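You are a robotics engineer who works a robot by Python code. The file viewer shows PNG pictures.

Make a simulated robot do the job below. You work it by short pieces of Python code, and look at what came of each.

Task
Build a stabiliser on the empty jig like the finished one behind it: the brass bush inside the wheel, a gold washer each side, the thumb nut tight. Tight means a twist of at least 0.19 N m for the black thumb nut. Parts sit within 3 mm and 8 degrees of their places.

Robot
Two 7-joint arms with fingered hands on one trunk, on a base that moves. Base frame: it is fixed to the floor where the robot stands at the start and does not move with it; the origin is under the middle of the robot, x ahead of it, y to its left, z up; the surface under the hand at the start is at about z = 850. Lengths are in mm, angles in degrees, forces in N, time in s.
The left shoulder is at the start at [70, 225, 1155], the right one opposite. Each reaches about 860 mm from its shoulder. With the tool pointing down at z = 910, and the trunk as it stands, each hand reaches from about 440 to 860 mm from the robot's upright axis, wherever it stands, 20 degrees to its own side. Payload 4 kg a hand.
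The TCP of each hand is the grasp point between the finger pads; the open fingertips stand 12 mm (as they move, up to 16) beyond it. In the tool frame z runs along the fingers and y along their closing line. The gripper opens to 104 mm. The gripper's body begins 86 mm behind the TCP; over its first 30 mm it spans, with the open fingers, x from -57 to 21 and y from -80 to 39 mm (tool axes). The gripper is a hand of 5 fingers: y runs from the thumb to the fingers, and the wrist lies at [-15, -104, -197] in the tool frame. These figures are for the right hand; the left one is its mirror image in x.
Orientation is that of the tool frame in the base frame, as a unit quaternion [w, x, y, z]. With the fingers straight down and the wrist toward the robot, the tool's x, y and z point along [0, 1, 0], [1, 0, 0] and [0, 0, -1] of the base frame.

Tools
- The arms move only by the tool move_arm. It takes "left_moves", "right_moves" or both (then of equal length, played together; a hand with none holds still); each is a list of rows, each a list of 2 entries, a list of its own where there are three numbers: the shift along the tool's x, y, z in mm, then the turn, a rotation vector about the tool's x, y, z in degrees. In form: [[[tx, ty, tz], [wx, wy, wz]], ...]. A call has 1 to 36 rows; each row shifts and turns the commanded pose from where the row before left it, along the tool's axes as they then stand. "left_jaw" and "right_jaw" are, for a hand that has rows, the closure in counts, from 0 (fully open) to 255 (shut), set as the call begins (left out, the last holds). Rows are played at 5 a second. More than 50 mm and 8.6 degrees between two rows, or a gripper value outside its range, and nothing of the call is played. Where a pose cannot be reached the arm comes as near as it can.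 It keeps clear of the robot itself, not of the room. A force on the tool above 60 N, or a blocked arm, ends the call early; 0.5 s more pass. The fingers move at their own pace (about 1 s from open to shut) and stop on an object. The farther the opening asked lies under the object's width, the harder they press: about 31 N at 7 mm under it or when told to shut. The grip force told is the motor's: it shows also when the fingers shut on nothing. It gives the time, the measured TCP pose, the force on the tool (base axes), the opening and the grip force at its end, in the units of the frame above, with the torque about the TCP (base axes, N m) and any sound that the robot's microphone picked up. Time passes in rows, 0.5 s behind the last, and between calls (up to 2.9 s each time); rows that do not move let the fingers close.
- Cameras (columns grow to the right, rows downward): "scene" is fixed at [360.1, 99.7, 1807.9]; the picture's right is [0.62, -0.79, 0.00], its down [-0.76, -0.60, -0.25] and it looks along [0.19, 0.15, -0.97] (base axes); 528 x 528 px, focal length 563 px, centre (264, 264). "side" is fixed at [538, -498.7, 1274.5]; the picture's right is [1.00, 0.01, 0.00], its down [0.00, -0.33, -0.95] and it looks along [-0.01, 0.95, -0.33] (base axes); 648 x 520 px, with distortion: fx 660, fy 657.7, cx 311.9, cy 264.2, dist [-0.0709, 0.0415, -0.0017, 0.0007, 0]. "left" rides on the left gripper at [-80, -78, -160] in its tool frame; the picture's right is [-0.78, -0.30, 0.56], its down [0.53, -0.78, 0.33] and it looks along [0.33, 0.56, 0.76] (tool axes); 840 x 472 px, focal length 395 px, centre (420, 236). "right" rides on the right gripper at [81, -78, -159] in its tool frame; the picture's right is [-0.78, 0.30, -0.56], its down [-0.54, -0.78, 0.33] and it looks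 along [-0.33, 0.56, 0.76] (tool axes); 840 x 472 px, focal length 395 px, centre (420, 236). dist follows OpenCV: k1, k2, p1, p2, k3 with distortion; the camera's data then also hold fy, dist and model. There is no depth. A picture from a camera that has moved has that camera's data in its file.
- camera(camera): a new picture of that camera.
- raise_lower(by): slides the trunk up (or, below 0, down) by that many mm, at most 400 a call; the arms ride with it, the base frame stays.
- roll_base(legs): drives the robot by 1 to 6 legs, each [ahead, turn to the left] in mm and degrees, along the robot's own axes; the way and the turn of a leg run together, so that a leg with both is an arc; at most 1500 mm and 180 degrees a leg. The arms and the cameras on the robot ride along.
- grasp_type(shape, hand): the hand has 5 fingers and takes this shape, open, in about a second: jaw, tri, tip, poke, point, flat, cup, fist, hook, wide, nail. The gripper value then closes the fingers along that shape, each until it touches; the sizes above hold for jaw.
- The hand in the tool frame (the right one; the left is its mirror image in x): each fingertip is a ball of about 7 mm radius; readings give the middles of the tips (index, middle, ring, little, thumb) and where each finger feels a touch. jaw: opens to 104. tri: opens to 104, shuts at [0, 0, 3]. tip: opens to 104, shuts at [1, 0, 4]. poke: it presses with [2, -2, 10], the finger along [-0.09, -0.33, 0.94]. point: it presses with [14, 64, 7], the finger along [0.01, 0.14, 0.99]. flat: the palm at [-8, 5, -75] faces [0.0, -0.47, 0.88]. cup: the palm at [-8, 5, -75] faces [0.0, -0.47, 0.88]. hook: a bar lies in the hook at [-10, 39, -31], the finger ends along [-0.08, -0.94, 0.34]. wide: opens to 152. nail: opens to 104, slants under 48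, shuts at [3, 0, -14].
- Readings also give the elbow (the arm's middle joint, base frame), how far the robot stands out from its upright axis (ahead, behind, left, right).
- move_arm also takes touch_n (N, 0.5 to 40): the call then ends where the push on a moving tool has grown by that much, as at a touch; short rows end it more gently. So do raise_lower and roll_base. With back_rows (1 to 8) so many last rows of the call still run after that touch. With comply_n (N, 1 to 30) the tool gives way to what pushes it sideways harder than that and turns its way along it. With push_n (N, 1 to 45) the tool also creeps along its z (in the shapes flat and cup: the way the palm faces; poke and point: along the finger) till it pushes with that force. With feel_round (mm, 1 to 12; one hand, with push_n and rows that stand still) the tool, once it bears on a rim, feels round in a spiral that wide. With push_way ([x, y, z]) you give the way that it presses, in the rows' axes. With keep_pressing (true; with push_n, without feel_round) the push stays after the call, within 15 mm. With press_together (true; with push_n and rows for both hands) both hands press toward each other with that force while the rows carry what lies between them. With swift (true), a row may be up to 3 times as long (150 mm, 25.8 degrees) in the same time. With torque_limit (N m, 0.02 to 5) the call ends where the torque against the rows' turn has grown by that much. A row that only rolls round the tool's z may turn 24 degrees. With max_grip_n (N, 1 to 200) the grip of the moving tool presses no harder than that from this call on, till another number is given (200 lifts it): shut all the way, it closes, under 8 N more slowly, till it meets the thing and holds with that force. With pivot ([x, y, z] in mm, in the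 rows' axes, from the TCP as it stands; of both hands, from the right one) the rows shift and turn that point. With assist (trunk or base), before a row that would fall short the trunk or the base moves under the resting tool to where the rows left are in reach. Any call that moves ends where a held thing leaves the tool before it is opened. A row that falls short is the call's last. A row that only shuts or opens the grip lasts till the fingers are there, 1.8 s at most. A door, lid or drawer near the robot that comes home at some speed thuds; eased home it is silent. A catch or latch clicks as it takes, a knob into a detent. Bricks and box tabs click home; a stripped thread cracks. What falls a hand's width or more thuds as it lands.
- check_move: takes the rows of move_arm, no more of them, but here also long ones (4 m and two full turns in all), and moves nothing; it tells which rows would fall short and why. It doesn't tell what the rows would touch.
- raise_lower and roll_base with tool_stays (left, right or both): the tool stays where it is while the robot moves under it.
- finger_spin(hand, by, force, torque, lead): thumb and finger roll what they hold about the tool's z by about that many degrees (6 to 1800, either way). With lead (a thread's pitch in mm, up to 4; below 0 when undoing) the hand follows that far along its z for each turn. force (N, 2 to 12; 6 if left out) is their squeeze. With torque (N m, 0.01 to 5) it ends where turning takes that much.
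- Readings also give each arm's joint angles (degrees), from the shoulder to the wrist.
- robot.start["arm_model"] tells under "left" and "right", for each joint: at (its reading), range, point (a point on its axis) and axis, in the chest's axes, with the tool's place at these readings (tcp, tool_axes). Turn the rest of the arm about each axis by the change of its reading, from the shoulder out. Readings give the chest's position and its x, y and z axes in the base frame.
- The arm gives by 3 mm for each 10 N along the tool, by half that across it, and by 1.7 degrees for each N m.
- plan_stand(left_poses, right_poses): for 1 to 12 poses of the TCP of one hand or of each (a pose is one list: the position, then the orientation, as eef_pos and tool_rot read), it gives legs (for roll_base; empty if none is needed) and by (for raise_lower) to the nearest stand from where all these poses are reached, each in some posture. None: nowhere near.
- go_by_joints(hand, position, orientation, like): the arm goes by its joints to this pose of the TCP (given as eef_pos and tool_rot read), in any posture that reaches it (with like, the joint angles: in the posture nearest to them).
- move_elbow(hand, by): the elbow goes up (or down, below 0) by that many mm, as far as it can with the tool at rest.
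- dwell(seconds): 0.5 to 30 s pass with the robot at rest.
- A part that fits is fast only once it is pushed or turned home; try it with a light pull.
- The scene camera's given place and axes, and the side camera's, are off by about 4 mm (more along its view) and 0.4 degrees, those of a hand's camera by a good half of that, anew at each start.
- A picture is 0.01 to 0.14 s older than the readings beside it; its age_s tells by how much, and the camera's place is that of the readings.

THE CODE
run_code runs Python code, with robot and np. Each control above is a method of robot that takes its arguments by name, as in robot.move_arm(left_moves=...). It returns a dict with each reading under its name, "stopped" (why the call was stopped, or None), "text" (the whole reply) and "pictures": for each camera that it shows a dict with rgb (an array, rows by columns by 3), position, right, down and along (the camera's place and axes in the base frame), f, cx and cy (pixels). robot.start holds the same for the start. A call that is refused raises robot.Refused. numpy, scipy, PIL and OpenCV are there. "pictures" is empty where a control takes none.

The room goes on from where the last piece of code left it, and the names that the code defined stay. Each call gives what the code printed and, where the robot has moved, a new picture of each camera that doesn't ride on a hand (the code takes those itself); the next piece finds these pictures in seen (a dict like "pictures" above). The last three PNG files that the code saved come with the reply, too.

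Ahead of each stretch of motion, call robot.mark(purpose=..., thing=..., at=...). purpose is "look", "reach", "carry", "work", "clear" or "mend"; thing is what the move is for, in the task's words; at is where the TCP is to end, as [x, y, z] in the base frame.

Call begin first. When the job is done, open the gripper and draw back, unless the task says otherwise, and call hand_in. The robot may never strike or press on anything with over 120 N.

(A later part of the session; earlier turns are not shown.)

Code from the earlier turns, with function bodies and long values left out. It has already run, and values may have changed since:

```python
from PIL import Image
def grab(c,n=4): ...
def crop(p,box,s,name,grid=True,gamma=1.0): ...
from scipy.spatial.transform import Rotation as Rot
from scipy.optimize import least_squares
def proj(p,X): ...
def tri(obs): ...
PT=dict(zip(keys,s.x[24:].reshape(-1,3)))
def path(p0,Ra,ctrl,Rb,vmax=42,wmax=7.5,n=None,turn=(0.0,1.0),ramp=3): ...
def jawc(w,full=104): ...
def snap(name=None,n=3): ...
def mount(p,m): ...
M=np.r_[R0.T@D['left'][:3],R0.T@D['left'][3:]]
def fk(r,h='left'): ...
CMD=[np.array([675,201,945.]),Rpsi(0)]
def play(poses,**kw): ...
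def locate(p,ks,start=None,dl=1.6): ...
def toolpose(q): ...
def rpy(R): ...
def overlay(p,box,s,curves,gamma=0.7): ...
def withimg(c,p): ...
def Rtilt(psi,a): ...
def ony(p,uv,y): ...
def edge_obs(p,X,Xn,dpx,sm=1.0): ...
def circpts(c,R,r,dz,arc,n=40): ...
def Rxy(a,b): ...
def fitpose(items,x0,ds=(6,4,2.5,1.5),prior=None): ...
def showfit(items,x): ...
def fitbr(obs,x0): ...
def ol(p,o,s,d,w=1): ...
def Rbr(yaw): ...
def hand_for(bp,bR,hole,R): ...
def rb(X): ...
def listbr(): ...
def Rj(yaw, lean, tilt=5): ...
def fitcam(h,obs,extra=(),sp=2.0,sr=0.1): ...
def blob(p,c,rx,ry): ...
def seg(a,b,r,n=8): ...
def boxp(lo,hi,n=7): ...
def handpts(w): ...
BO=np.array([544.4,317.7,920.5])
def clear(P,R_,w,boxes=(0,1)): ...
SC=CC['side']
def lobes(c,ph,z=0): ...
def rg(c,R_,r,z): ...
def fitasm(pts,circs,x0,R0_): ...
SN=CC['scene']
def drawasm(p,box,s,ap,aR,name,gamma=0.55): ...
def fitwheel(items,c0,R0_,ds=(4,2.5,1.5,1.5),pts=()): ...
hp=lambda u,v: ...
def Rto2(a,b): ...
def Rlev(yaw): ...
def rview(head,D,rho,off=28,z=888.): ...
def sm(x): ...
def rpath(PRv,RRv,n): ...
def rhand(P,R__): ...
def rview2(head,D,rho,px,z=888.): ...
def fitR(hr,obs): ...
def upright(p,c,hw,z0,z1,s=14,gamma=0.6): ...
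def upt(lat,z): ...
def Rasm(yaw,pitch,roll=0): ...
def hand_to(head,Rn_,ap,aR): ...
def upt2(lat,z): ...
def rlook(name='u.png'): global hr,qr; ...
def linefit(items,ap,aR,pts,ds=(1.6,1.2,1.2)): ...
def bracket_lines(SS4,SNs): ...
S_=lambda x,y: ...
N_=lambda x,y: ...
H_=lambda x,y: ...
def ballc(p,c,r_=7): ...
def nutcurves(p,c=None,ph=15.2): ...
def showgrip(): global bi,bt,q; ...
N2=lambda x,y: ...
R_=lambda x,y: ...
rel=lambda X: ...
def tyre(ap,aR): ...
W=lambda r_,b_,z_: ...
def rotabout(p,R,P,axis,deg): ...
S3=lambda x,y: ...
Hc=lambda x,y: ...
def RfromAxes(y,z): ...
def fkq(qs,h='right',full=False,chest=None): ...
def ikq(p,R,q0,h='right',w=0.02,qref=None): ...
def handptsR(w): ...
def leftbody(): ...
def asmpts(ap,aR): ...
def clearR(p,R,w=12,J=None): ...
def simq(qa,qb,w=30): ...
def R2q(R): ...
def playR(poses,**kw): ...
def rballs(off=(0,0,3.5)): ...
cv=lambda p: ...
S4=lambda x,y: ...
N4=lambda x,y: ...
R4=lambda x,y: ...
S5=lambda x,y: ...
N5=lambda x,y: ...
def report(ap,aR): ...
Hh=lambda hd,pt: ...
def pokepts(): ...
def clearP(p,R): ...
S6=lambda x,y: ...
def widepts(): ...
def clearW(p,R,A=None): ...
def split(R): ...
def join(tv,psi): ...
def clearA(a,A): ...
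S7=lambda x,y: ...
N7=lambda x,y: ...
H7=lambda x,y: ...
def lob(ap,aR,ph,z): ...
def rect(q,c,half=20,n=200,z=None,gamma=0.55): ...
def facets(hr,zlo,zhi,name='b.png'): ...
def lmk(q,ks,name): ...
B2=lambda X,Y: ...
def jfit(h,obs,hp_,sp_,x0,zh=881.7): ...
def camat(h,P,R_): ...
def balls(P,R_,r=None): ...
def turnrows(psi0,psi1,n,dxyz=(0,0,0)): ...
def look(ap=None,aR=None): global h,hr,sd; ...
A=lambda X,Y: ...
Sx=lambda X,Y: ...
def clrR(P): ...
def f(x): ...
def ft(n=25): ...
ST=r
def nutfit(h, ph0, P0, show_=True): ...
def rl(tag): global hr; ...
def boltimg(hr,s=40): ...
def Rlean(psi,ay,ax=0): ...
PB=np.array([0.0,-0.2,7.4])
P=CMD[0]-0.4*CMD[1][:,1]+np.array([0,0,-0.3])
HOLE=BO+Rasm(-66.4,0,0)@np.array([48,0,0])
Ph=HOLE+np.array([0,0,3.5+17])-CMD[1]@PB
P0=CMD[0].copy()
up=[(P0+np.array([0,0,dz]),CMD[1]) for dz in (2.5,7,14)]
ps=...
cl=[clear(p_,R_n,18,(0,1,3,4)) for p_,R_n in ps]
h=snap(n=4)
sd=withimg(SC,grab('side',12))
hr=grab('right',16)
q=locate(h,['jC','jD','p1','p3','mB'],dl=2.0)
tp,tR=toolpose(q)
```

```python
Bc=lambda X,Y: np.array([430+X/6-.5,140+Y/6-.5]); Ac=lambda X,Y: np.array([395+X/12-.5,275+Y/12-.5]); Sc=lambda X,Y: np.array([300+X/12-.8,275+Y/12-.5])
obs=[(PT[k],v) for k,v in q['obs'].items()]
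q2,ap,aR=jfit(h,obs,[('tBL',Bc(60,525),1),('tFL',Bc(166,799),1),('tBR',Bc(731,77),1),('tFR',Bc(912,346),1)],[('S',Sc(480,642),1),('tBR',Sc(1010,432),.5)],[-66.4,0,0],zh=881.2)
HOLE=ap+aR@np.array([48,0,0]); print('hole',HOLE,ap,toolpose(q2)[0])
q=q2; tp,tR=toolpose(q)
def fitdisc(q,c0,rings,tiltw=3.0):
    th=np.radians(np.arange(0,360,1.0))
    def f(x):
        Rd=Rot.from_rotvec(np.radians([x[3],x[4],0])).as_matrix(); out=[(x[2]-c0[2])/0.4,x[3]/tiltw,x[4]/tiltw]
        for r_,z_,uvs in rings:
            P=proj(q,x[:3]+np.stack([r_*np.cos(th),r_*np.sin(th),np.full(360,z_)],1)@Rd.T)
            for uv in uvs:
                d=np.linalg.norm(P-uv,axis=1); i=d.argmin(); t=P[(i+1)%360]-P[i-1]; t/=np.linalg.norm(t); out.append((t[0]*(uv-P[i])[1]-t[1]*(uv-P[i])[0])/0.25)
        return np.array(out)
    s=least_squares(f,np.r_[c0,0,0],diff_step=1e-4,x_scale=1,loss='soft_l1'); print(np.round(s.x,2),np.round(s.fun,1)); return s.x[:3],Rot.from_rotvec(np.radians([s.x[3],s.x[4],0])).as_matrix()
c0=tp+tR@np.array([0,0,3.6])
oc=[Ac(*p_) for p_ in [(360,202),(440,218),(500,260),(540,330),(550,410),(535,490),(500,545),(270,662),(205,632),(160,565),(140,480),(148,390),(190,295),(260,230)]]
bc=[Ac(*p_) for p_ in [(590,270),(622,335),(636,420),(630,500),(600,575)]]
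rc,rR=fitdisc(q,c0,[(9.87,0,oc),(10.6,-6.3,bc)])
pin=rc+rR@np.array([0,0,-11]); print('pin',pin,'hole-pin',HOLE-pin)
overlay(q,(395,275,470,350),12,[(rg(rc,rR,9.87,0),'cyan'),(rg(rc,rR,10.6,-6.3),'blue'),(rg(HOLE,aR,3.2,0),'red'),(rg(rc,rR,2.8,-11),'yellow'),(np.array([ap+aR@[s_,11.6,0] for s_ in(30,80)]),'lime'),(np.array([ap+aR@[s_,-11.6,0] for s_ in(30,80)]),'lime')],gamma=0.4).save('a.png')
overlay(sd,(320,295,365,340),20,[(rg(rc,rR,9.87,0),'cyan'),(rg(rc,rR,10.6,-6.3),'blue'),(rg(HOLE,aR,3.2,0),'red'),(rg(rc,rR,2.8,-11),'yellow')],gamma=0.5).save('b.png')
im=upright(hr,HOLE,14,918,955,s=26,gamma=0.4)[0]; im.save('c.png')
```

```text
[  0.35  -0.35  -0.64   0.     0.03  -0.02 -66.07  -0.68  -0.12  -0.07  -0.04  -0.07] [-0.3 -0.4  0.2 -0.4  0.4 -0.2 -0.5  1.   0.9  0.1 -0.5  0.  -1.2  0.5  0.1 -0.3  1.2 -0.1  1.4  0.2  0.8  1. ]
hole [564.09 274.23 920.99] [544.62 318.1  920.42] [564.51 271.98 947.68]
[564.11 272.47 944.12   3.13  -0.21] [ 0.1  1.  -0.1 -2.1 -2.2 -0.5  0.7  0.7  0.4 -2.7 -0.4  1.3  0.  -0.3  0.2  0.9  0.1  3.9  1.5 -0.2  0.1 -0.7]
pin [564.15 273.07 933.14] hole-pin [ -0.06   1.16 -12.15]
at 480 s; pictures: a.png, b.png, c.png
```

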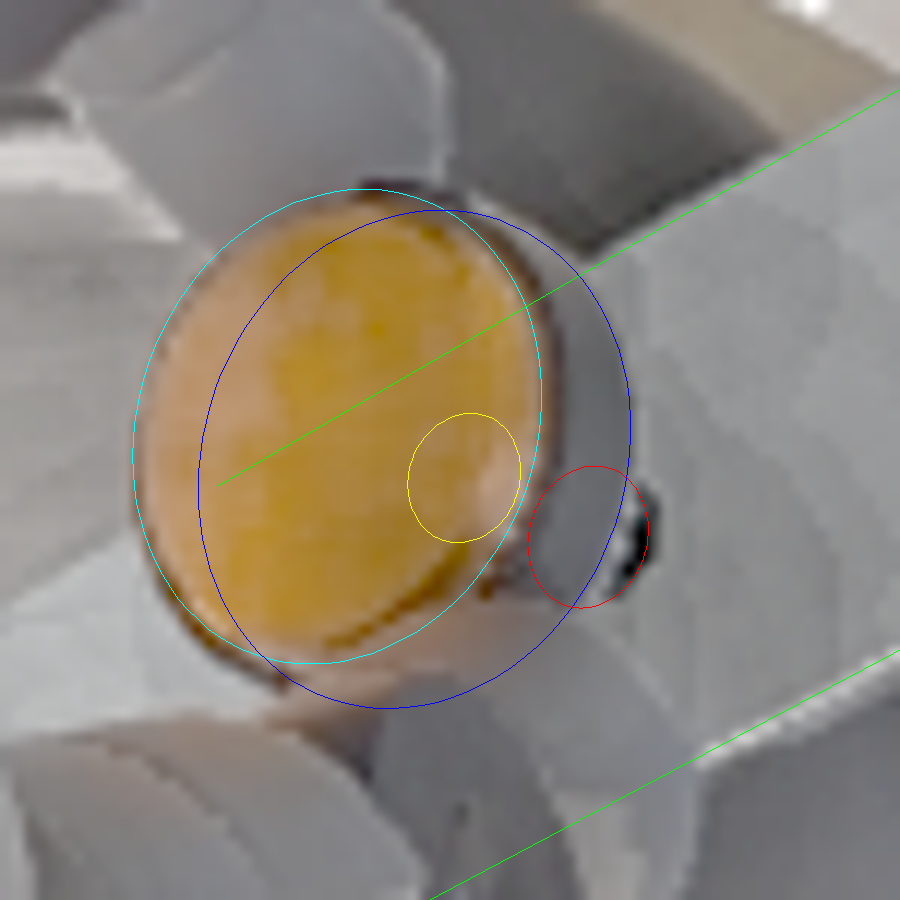

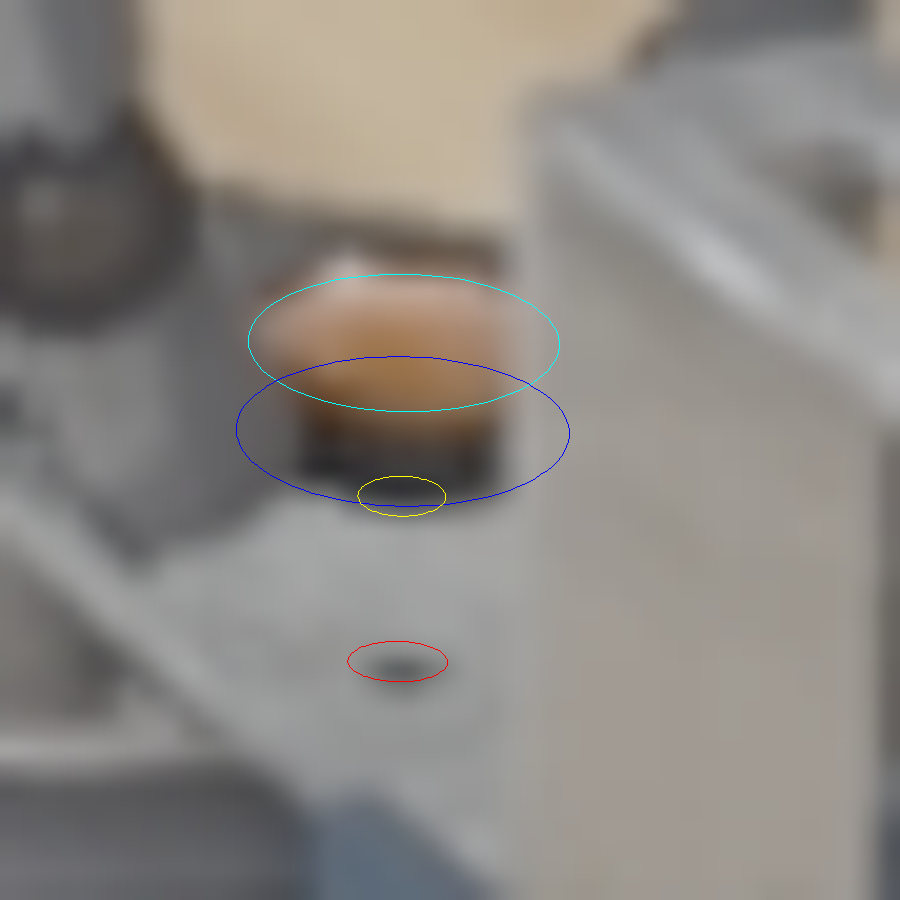

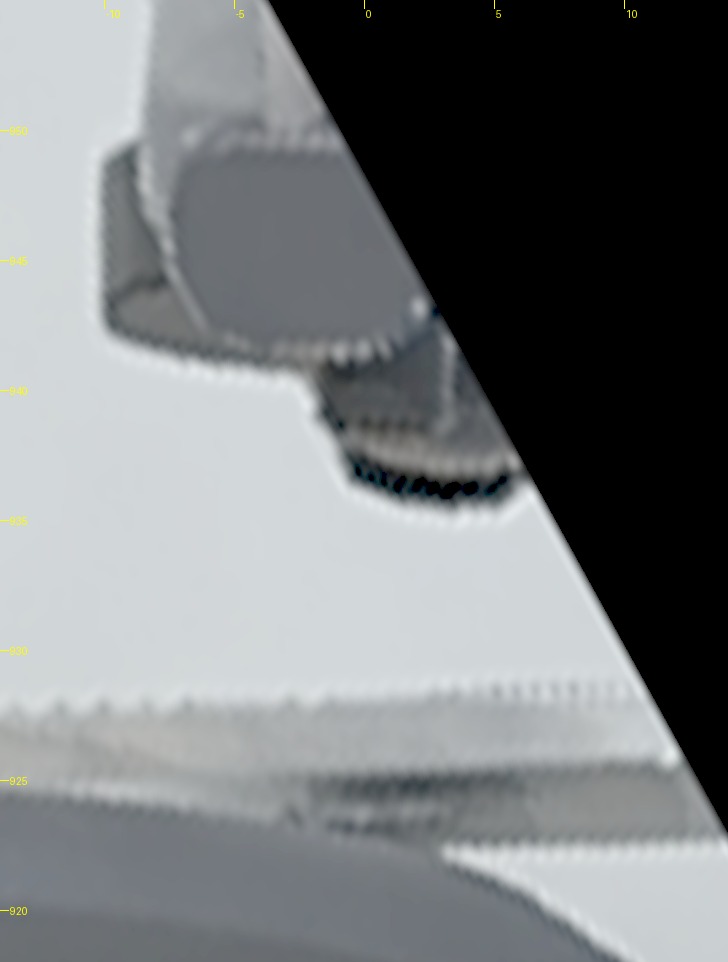

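```python
f0=fk(ST)[0].copy(); P=CMD[0]+np.array([-0.1,0.65,0])
ps=[(P+np.array([0,0,-dz]),CMD[1]) for dz in (2,5.5,8.5,10.5,11.7,12.7,13.7,14.7,15.7,16.5,17.2,17.2,17.2)]
r=play(ps,touch_n=3); print(fk(r)[0]-f0)
h=snap(n=4); sd=withimg(SC,grab('side',12)); hr=grab('right',16)
crop(h,(385,265,480,360),9,'a.png',gamma=0.4); crop(sd,(310,295,365,345),16,'b.png',gamma=0.5)
upright(hr,HOLE,16,915,945,s=26,gamma=0.4)[0].save('c.png')
```

```text
t 483.4 stop stopped in row 13 (left hand): the held thing left the tool; the commanded pose is now the measured one | pos [566.8 272.9 935. ] rpy [-0.17 -1.87 25.42] F [0.5, 0.4, 0.6] T [-0.02, 0.16, -0.03] w 9.7 gf 7.1
    left_mean force: [1.75, 0.52, 5.7]
    left_fingertips: [[-2.3, 3.9, 2.6], [7.4, -1.5, -57.9], [25.3, -4.6, -65.3], [37.0, -5.9, -70.2], [0.0, -6.1, 0.6]]
    left joints allow a turn about the tool's z of: [220.0, -110.0]
    stopped in row 13 (left hand): the held thing left the tool; the commanded pose is now the measured one
   cmd [563.46 274.34 931.2 ] fk [566.26 272.99 934.65]
[  1.32   1.01 -12.5 ]
at 486 s; pictures: scene, side, a.png, b.png, c.png
```

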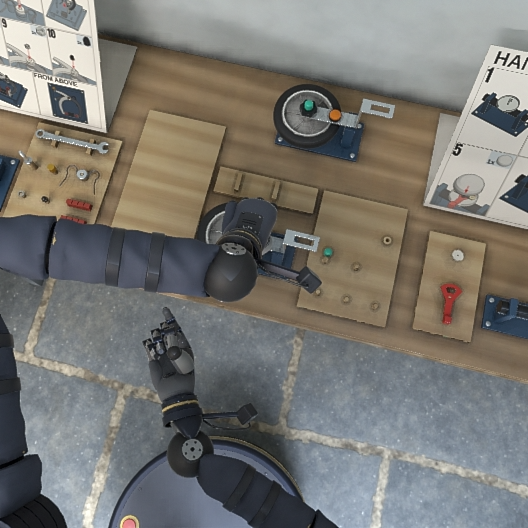

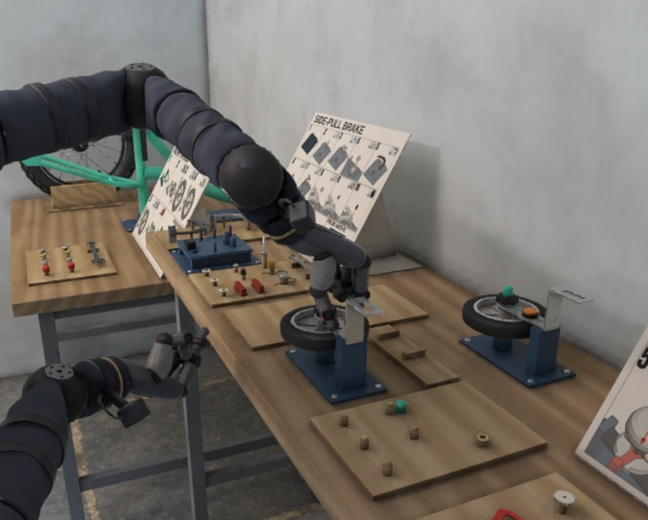

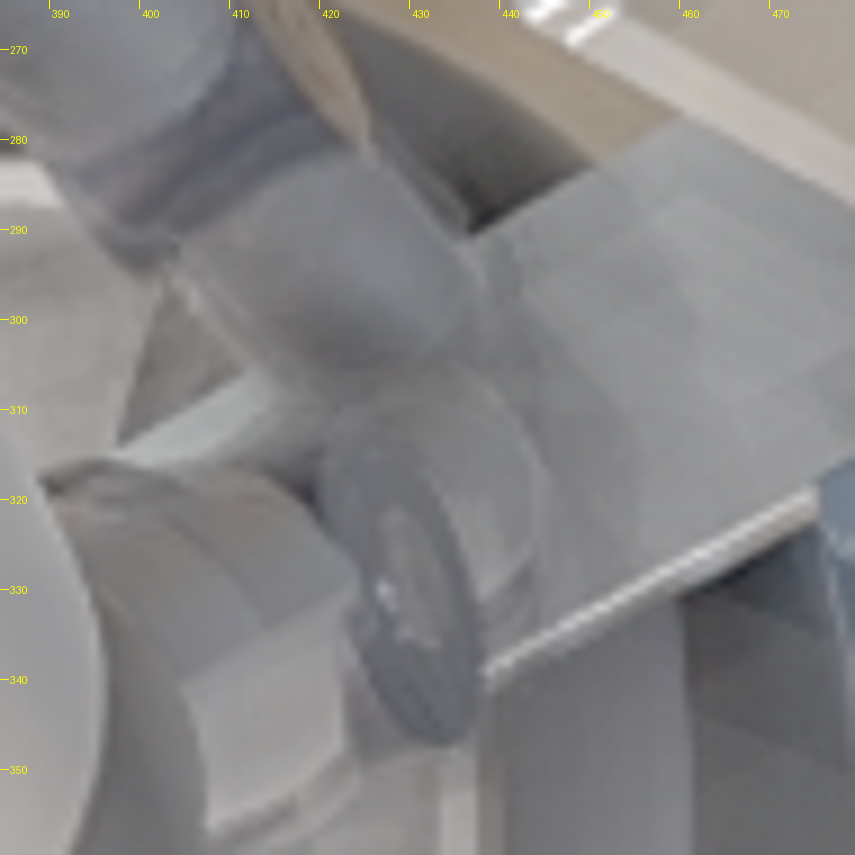

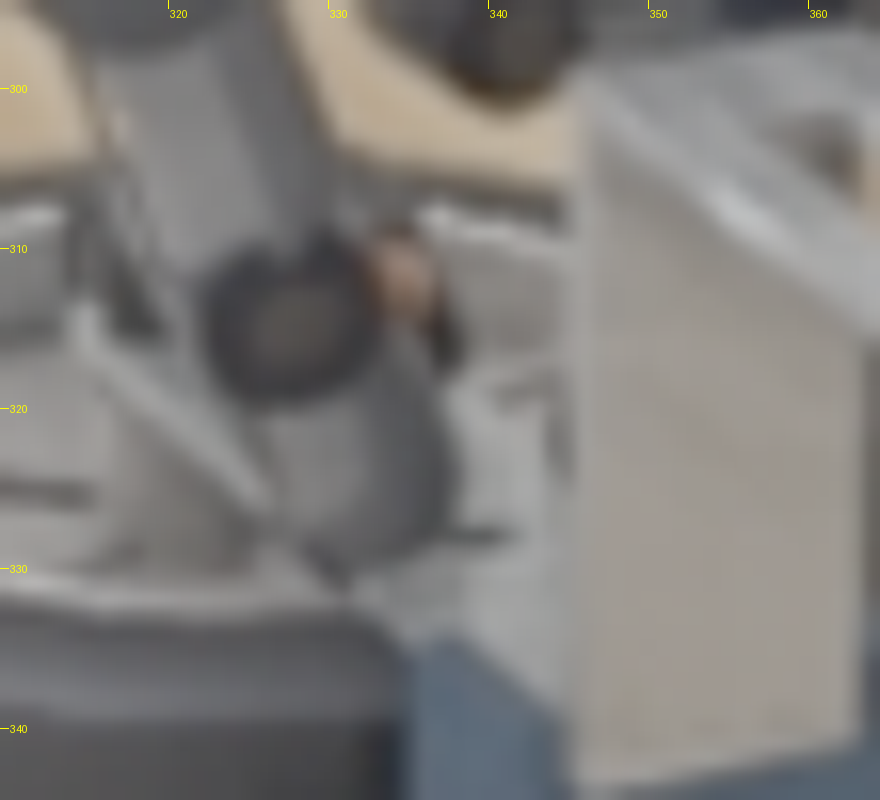

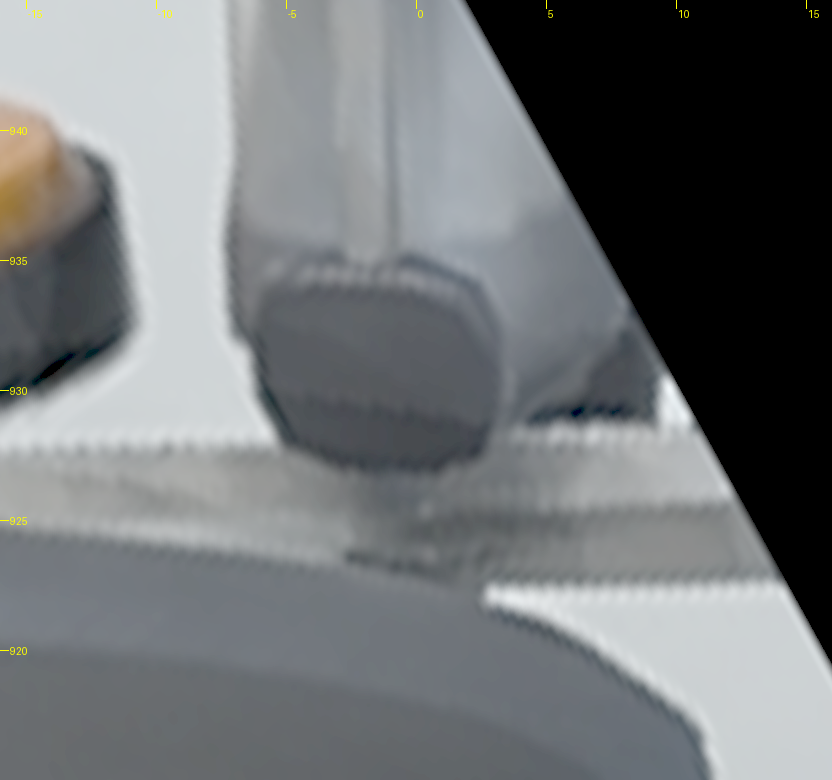

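```python
hl=snap(n=6); hr=grab('right',12); sd=grab('side',8); sc=grab('scene',6)
Image.fromarray(hl['rgb']).resize((1680,944),Image.BICUBIC).save('a.png')
Image.fromarray((255*(hr['rgb']/255.)**0.6).astype(np.uint8)).resize((1680,944),Image.BICUBIC).save('b.png')
print(proj(withimg(SN,sd),HOLE))
u=proj(withimg(SN,sd),HOLE).astype(int)
crop(sd,(u[0]-70,u[1]-70,u[0]+70,u[1]+50),8,'c.png',gamma=0.7)
```

```text
[260.85 241.02]
at 492 s; pictures: a.png, b.png, c.png
```

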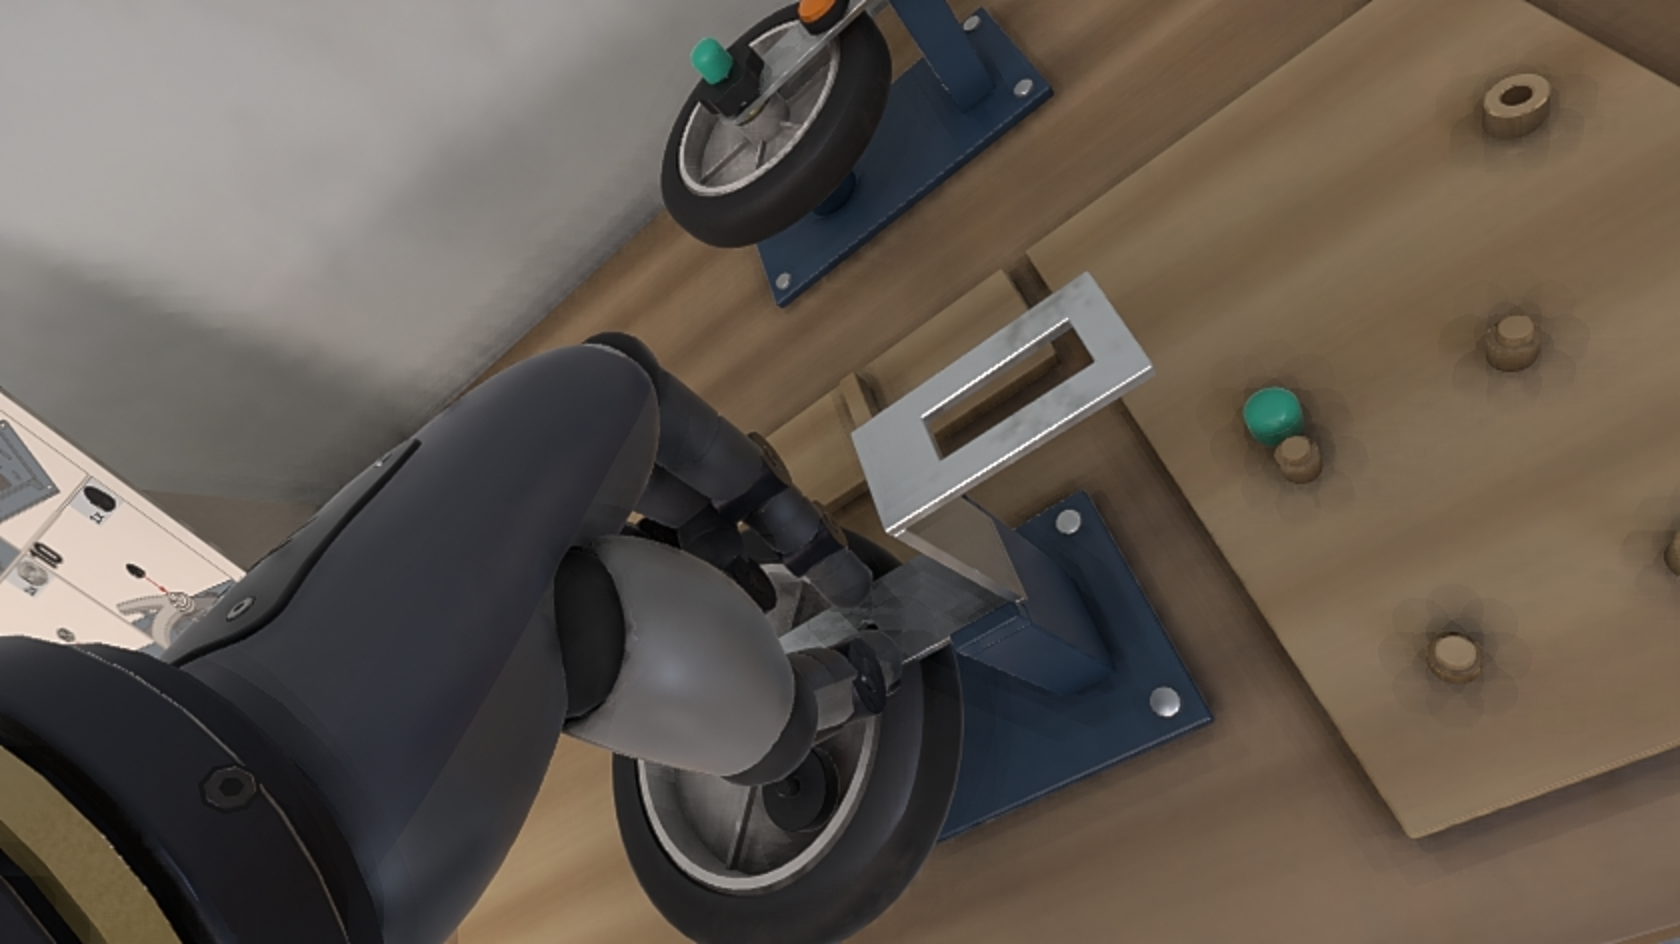

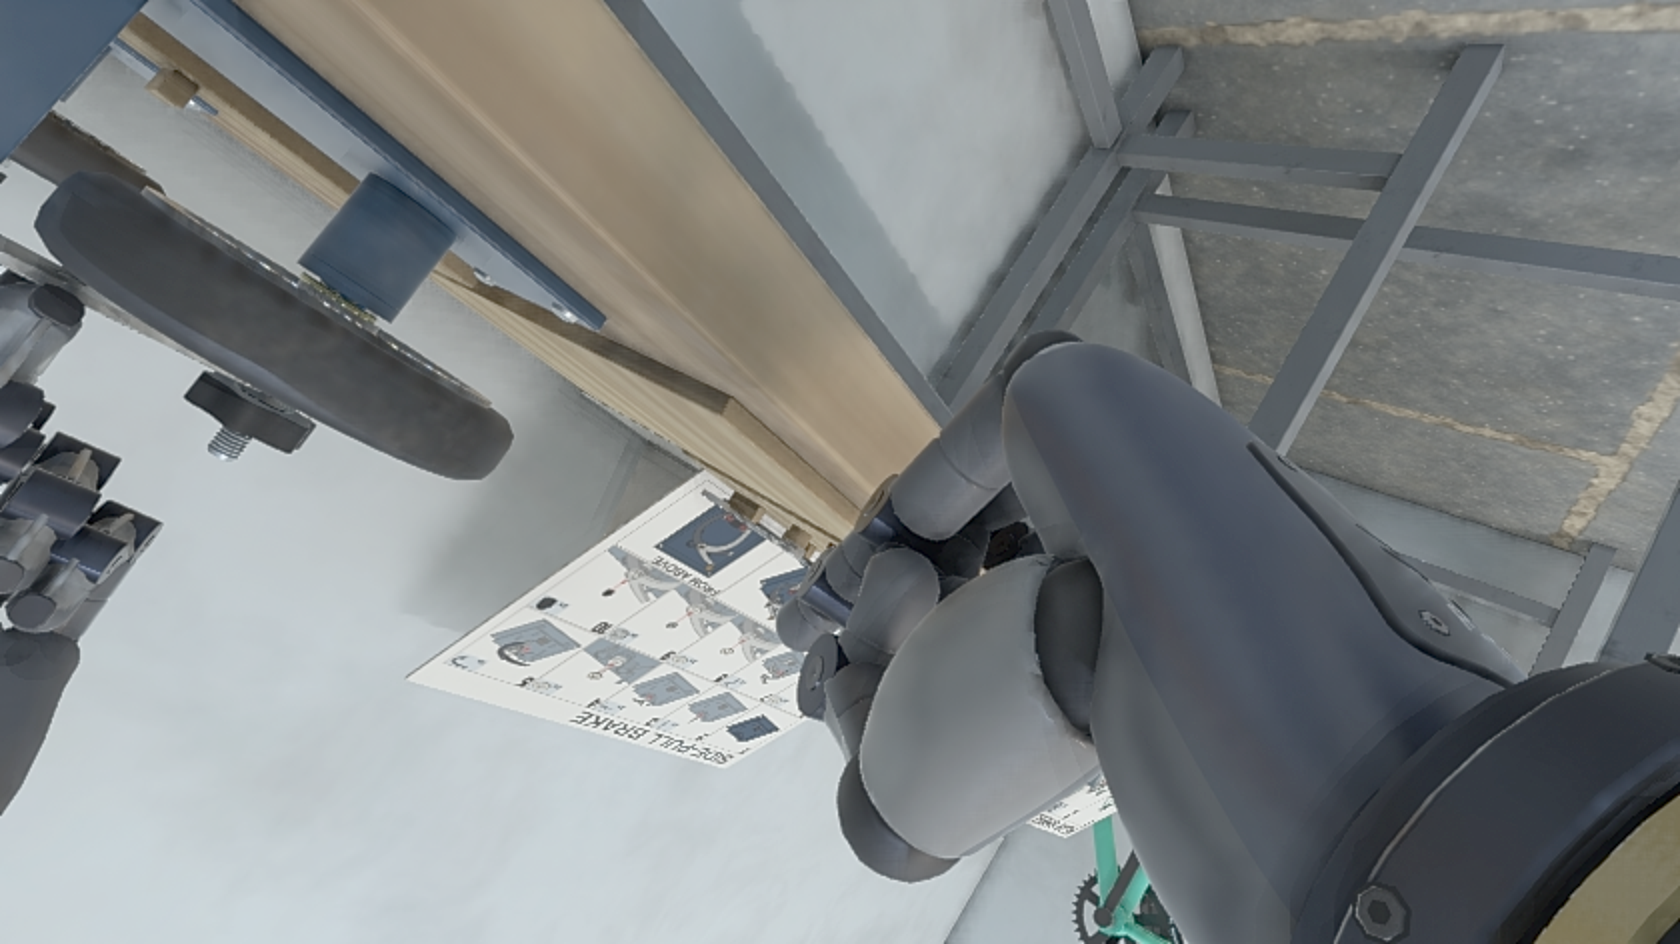

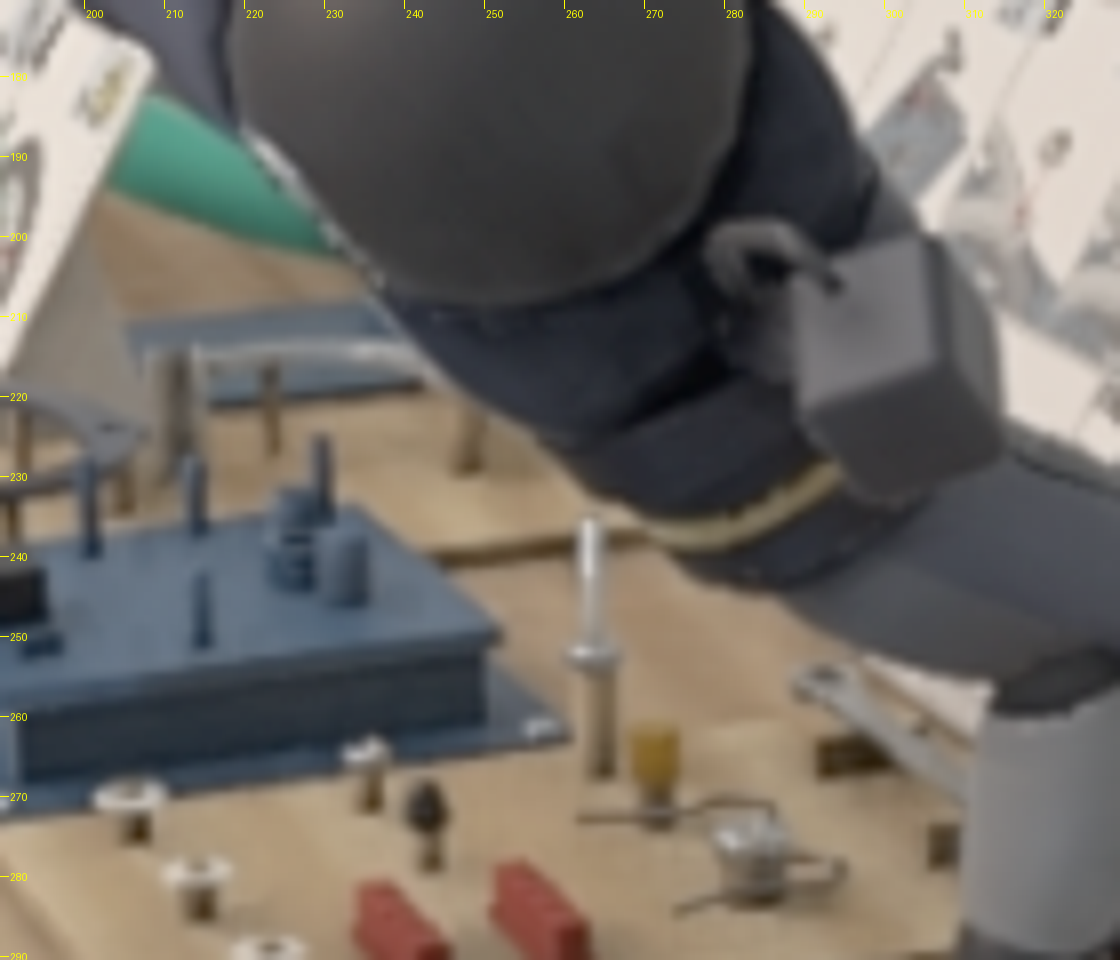

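```python
hl=snap(n=16)
crop(hl,(290,260,500,472),5,'a.png',gamma=0.55)
u=proj(withimg(SC,sd),HOLE).astype(int); print(u)
sd=grab('side',16)
crop(sd,(u[0]-70,u[1]-70,u[0]+70,u[1]+50),8,'b.png',gamma=0.7)
u=proj(withimg(SN,sc),HOLE).astype(int); print(u)
crop(sc,(u[0]-70,u[1]-70,u[0]+70,u[1]+50),8,'c.png',gamma=0.7)
```

```text
[339 328]
[260 241]
at 498 s; pictures: a.png, b.png, c.png
```

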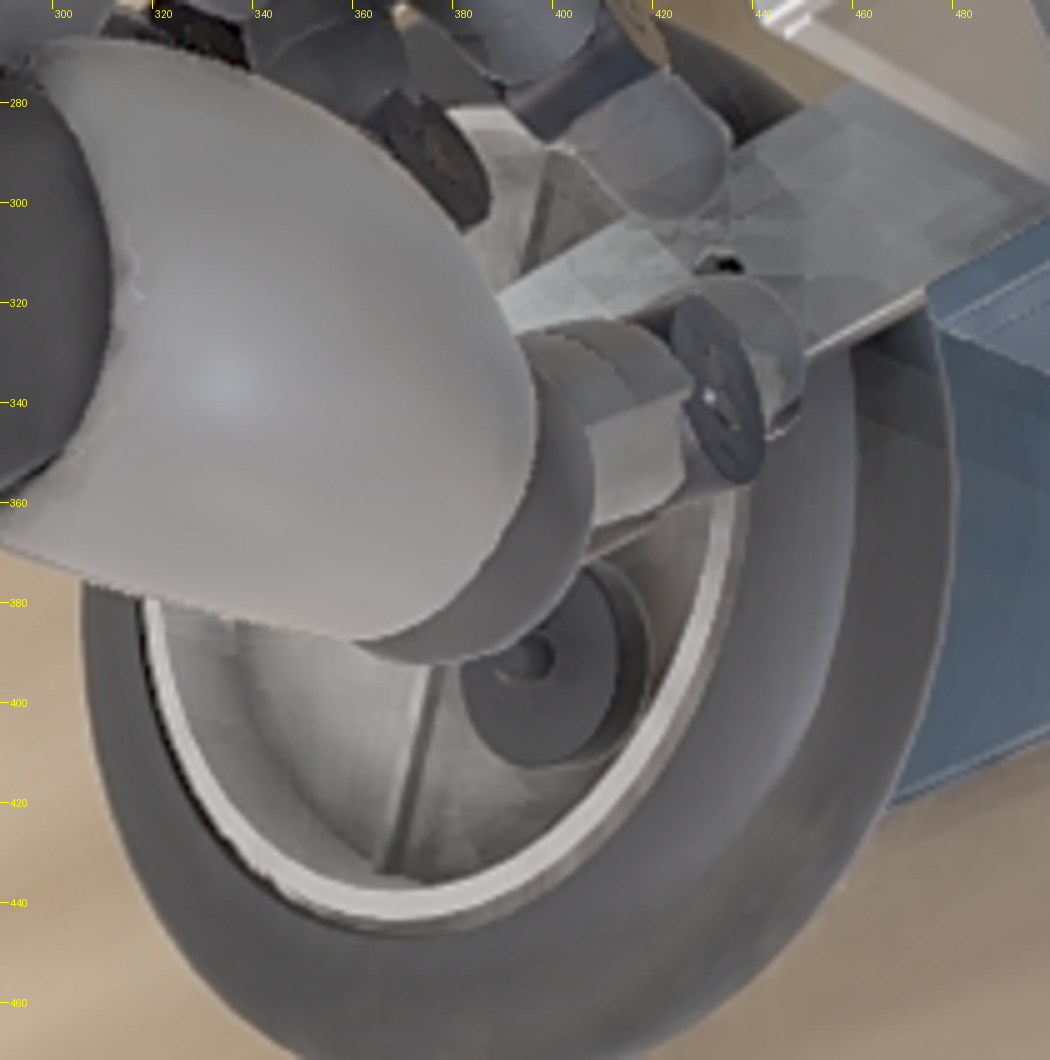

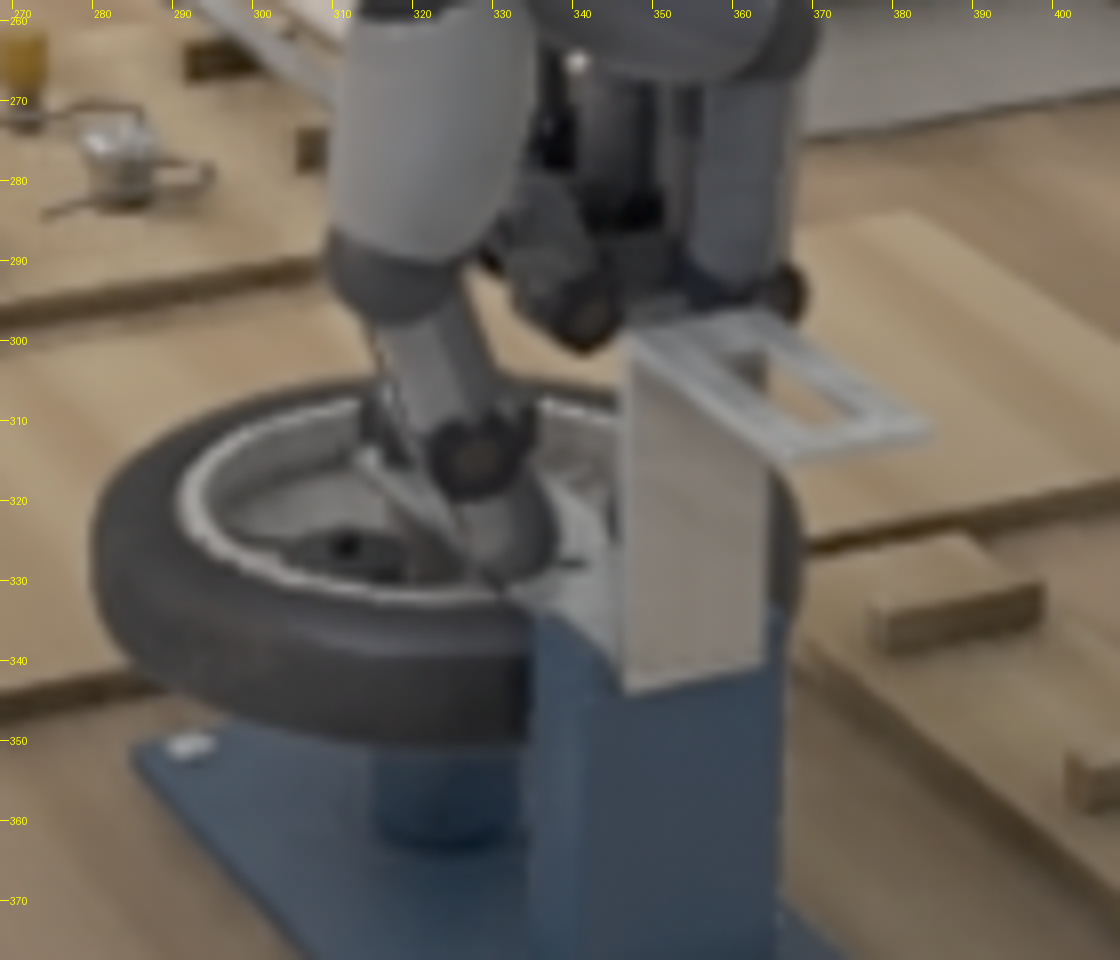

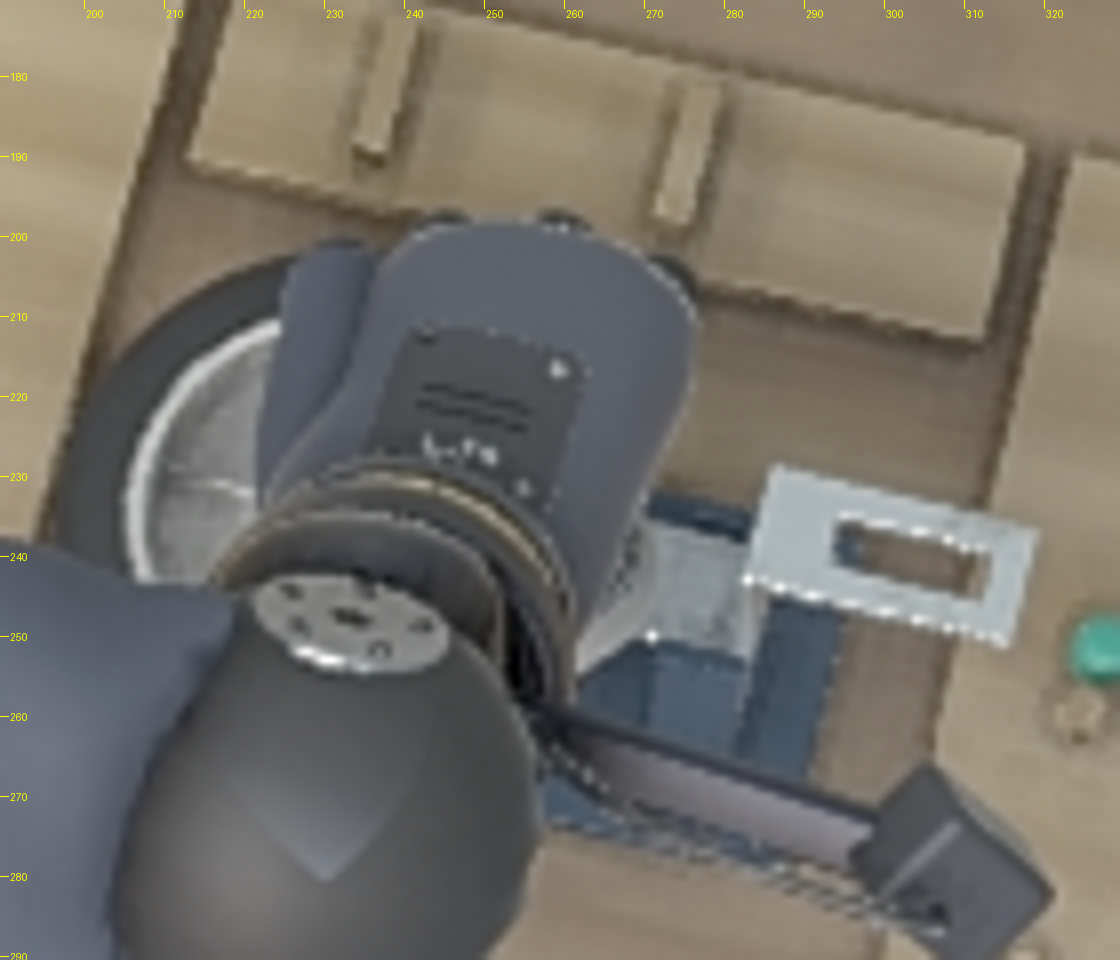

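```python
import linecache
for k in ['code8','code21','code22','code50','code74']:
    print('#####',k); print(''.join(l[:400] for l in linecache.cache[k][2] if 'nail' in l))
q=locate(hl,['jC','jD','p1','p3','mB'],dl=2.0); BX=lmk(q,['jC','jD','p1','p3','p4','mB'],'c.png')
tp,tR=toolpose(q); print(tp,rpy(tR))
sd=withimg(SC,sd)
A5=lambda X,Y: np.array([290+X/5-.5,260+Y/5-.5]); S8=lambda X,Y: np.array([269+X/8-.5,258+Y/8-.5])
X=tri([(q,A5(518,655)),(sd,S8(346,538))]); print(X,rel(X),proj(q,X)-A5(518,655),proj(sd,X)-S8(346,538))
drawasm(q,(290,260,500,472),5,ap,aR,'a.png')
crop(hl,(365,360,435,430),14,'b.png',gamma=0.4)
```

```text
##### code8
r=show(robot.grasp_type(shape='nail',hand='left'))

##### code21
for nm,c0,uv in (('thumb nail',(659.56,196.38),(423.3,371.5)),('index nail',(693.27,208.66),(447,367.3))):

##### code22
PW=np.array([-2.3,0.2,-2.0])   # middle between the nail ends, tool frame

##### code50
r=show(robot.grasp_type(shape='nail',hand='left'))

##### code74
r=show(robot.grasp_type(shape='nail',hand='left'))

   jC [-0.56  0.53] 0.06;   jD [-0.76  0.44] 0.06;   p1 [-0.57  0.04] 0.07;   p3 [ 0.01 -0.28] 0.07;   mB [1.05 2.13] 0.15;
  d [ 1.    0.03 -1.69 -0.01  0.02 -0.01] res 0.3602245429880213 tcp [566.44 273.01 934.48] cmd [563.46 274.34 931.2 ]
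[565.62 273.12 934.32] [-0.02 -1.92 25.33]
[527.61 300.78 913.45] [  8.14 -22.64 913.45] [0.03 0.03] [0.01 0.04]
at 498 s; pictures: c.png, a.png, b.png
```

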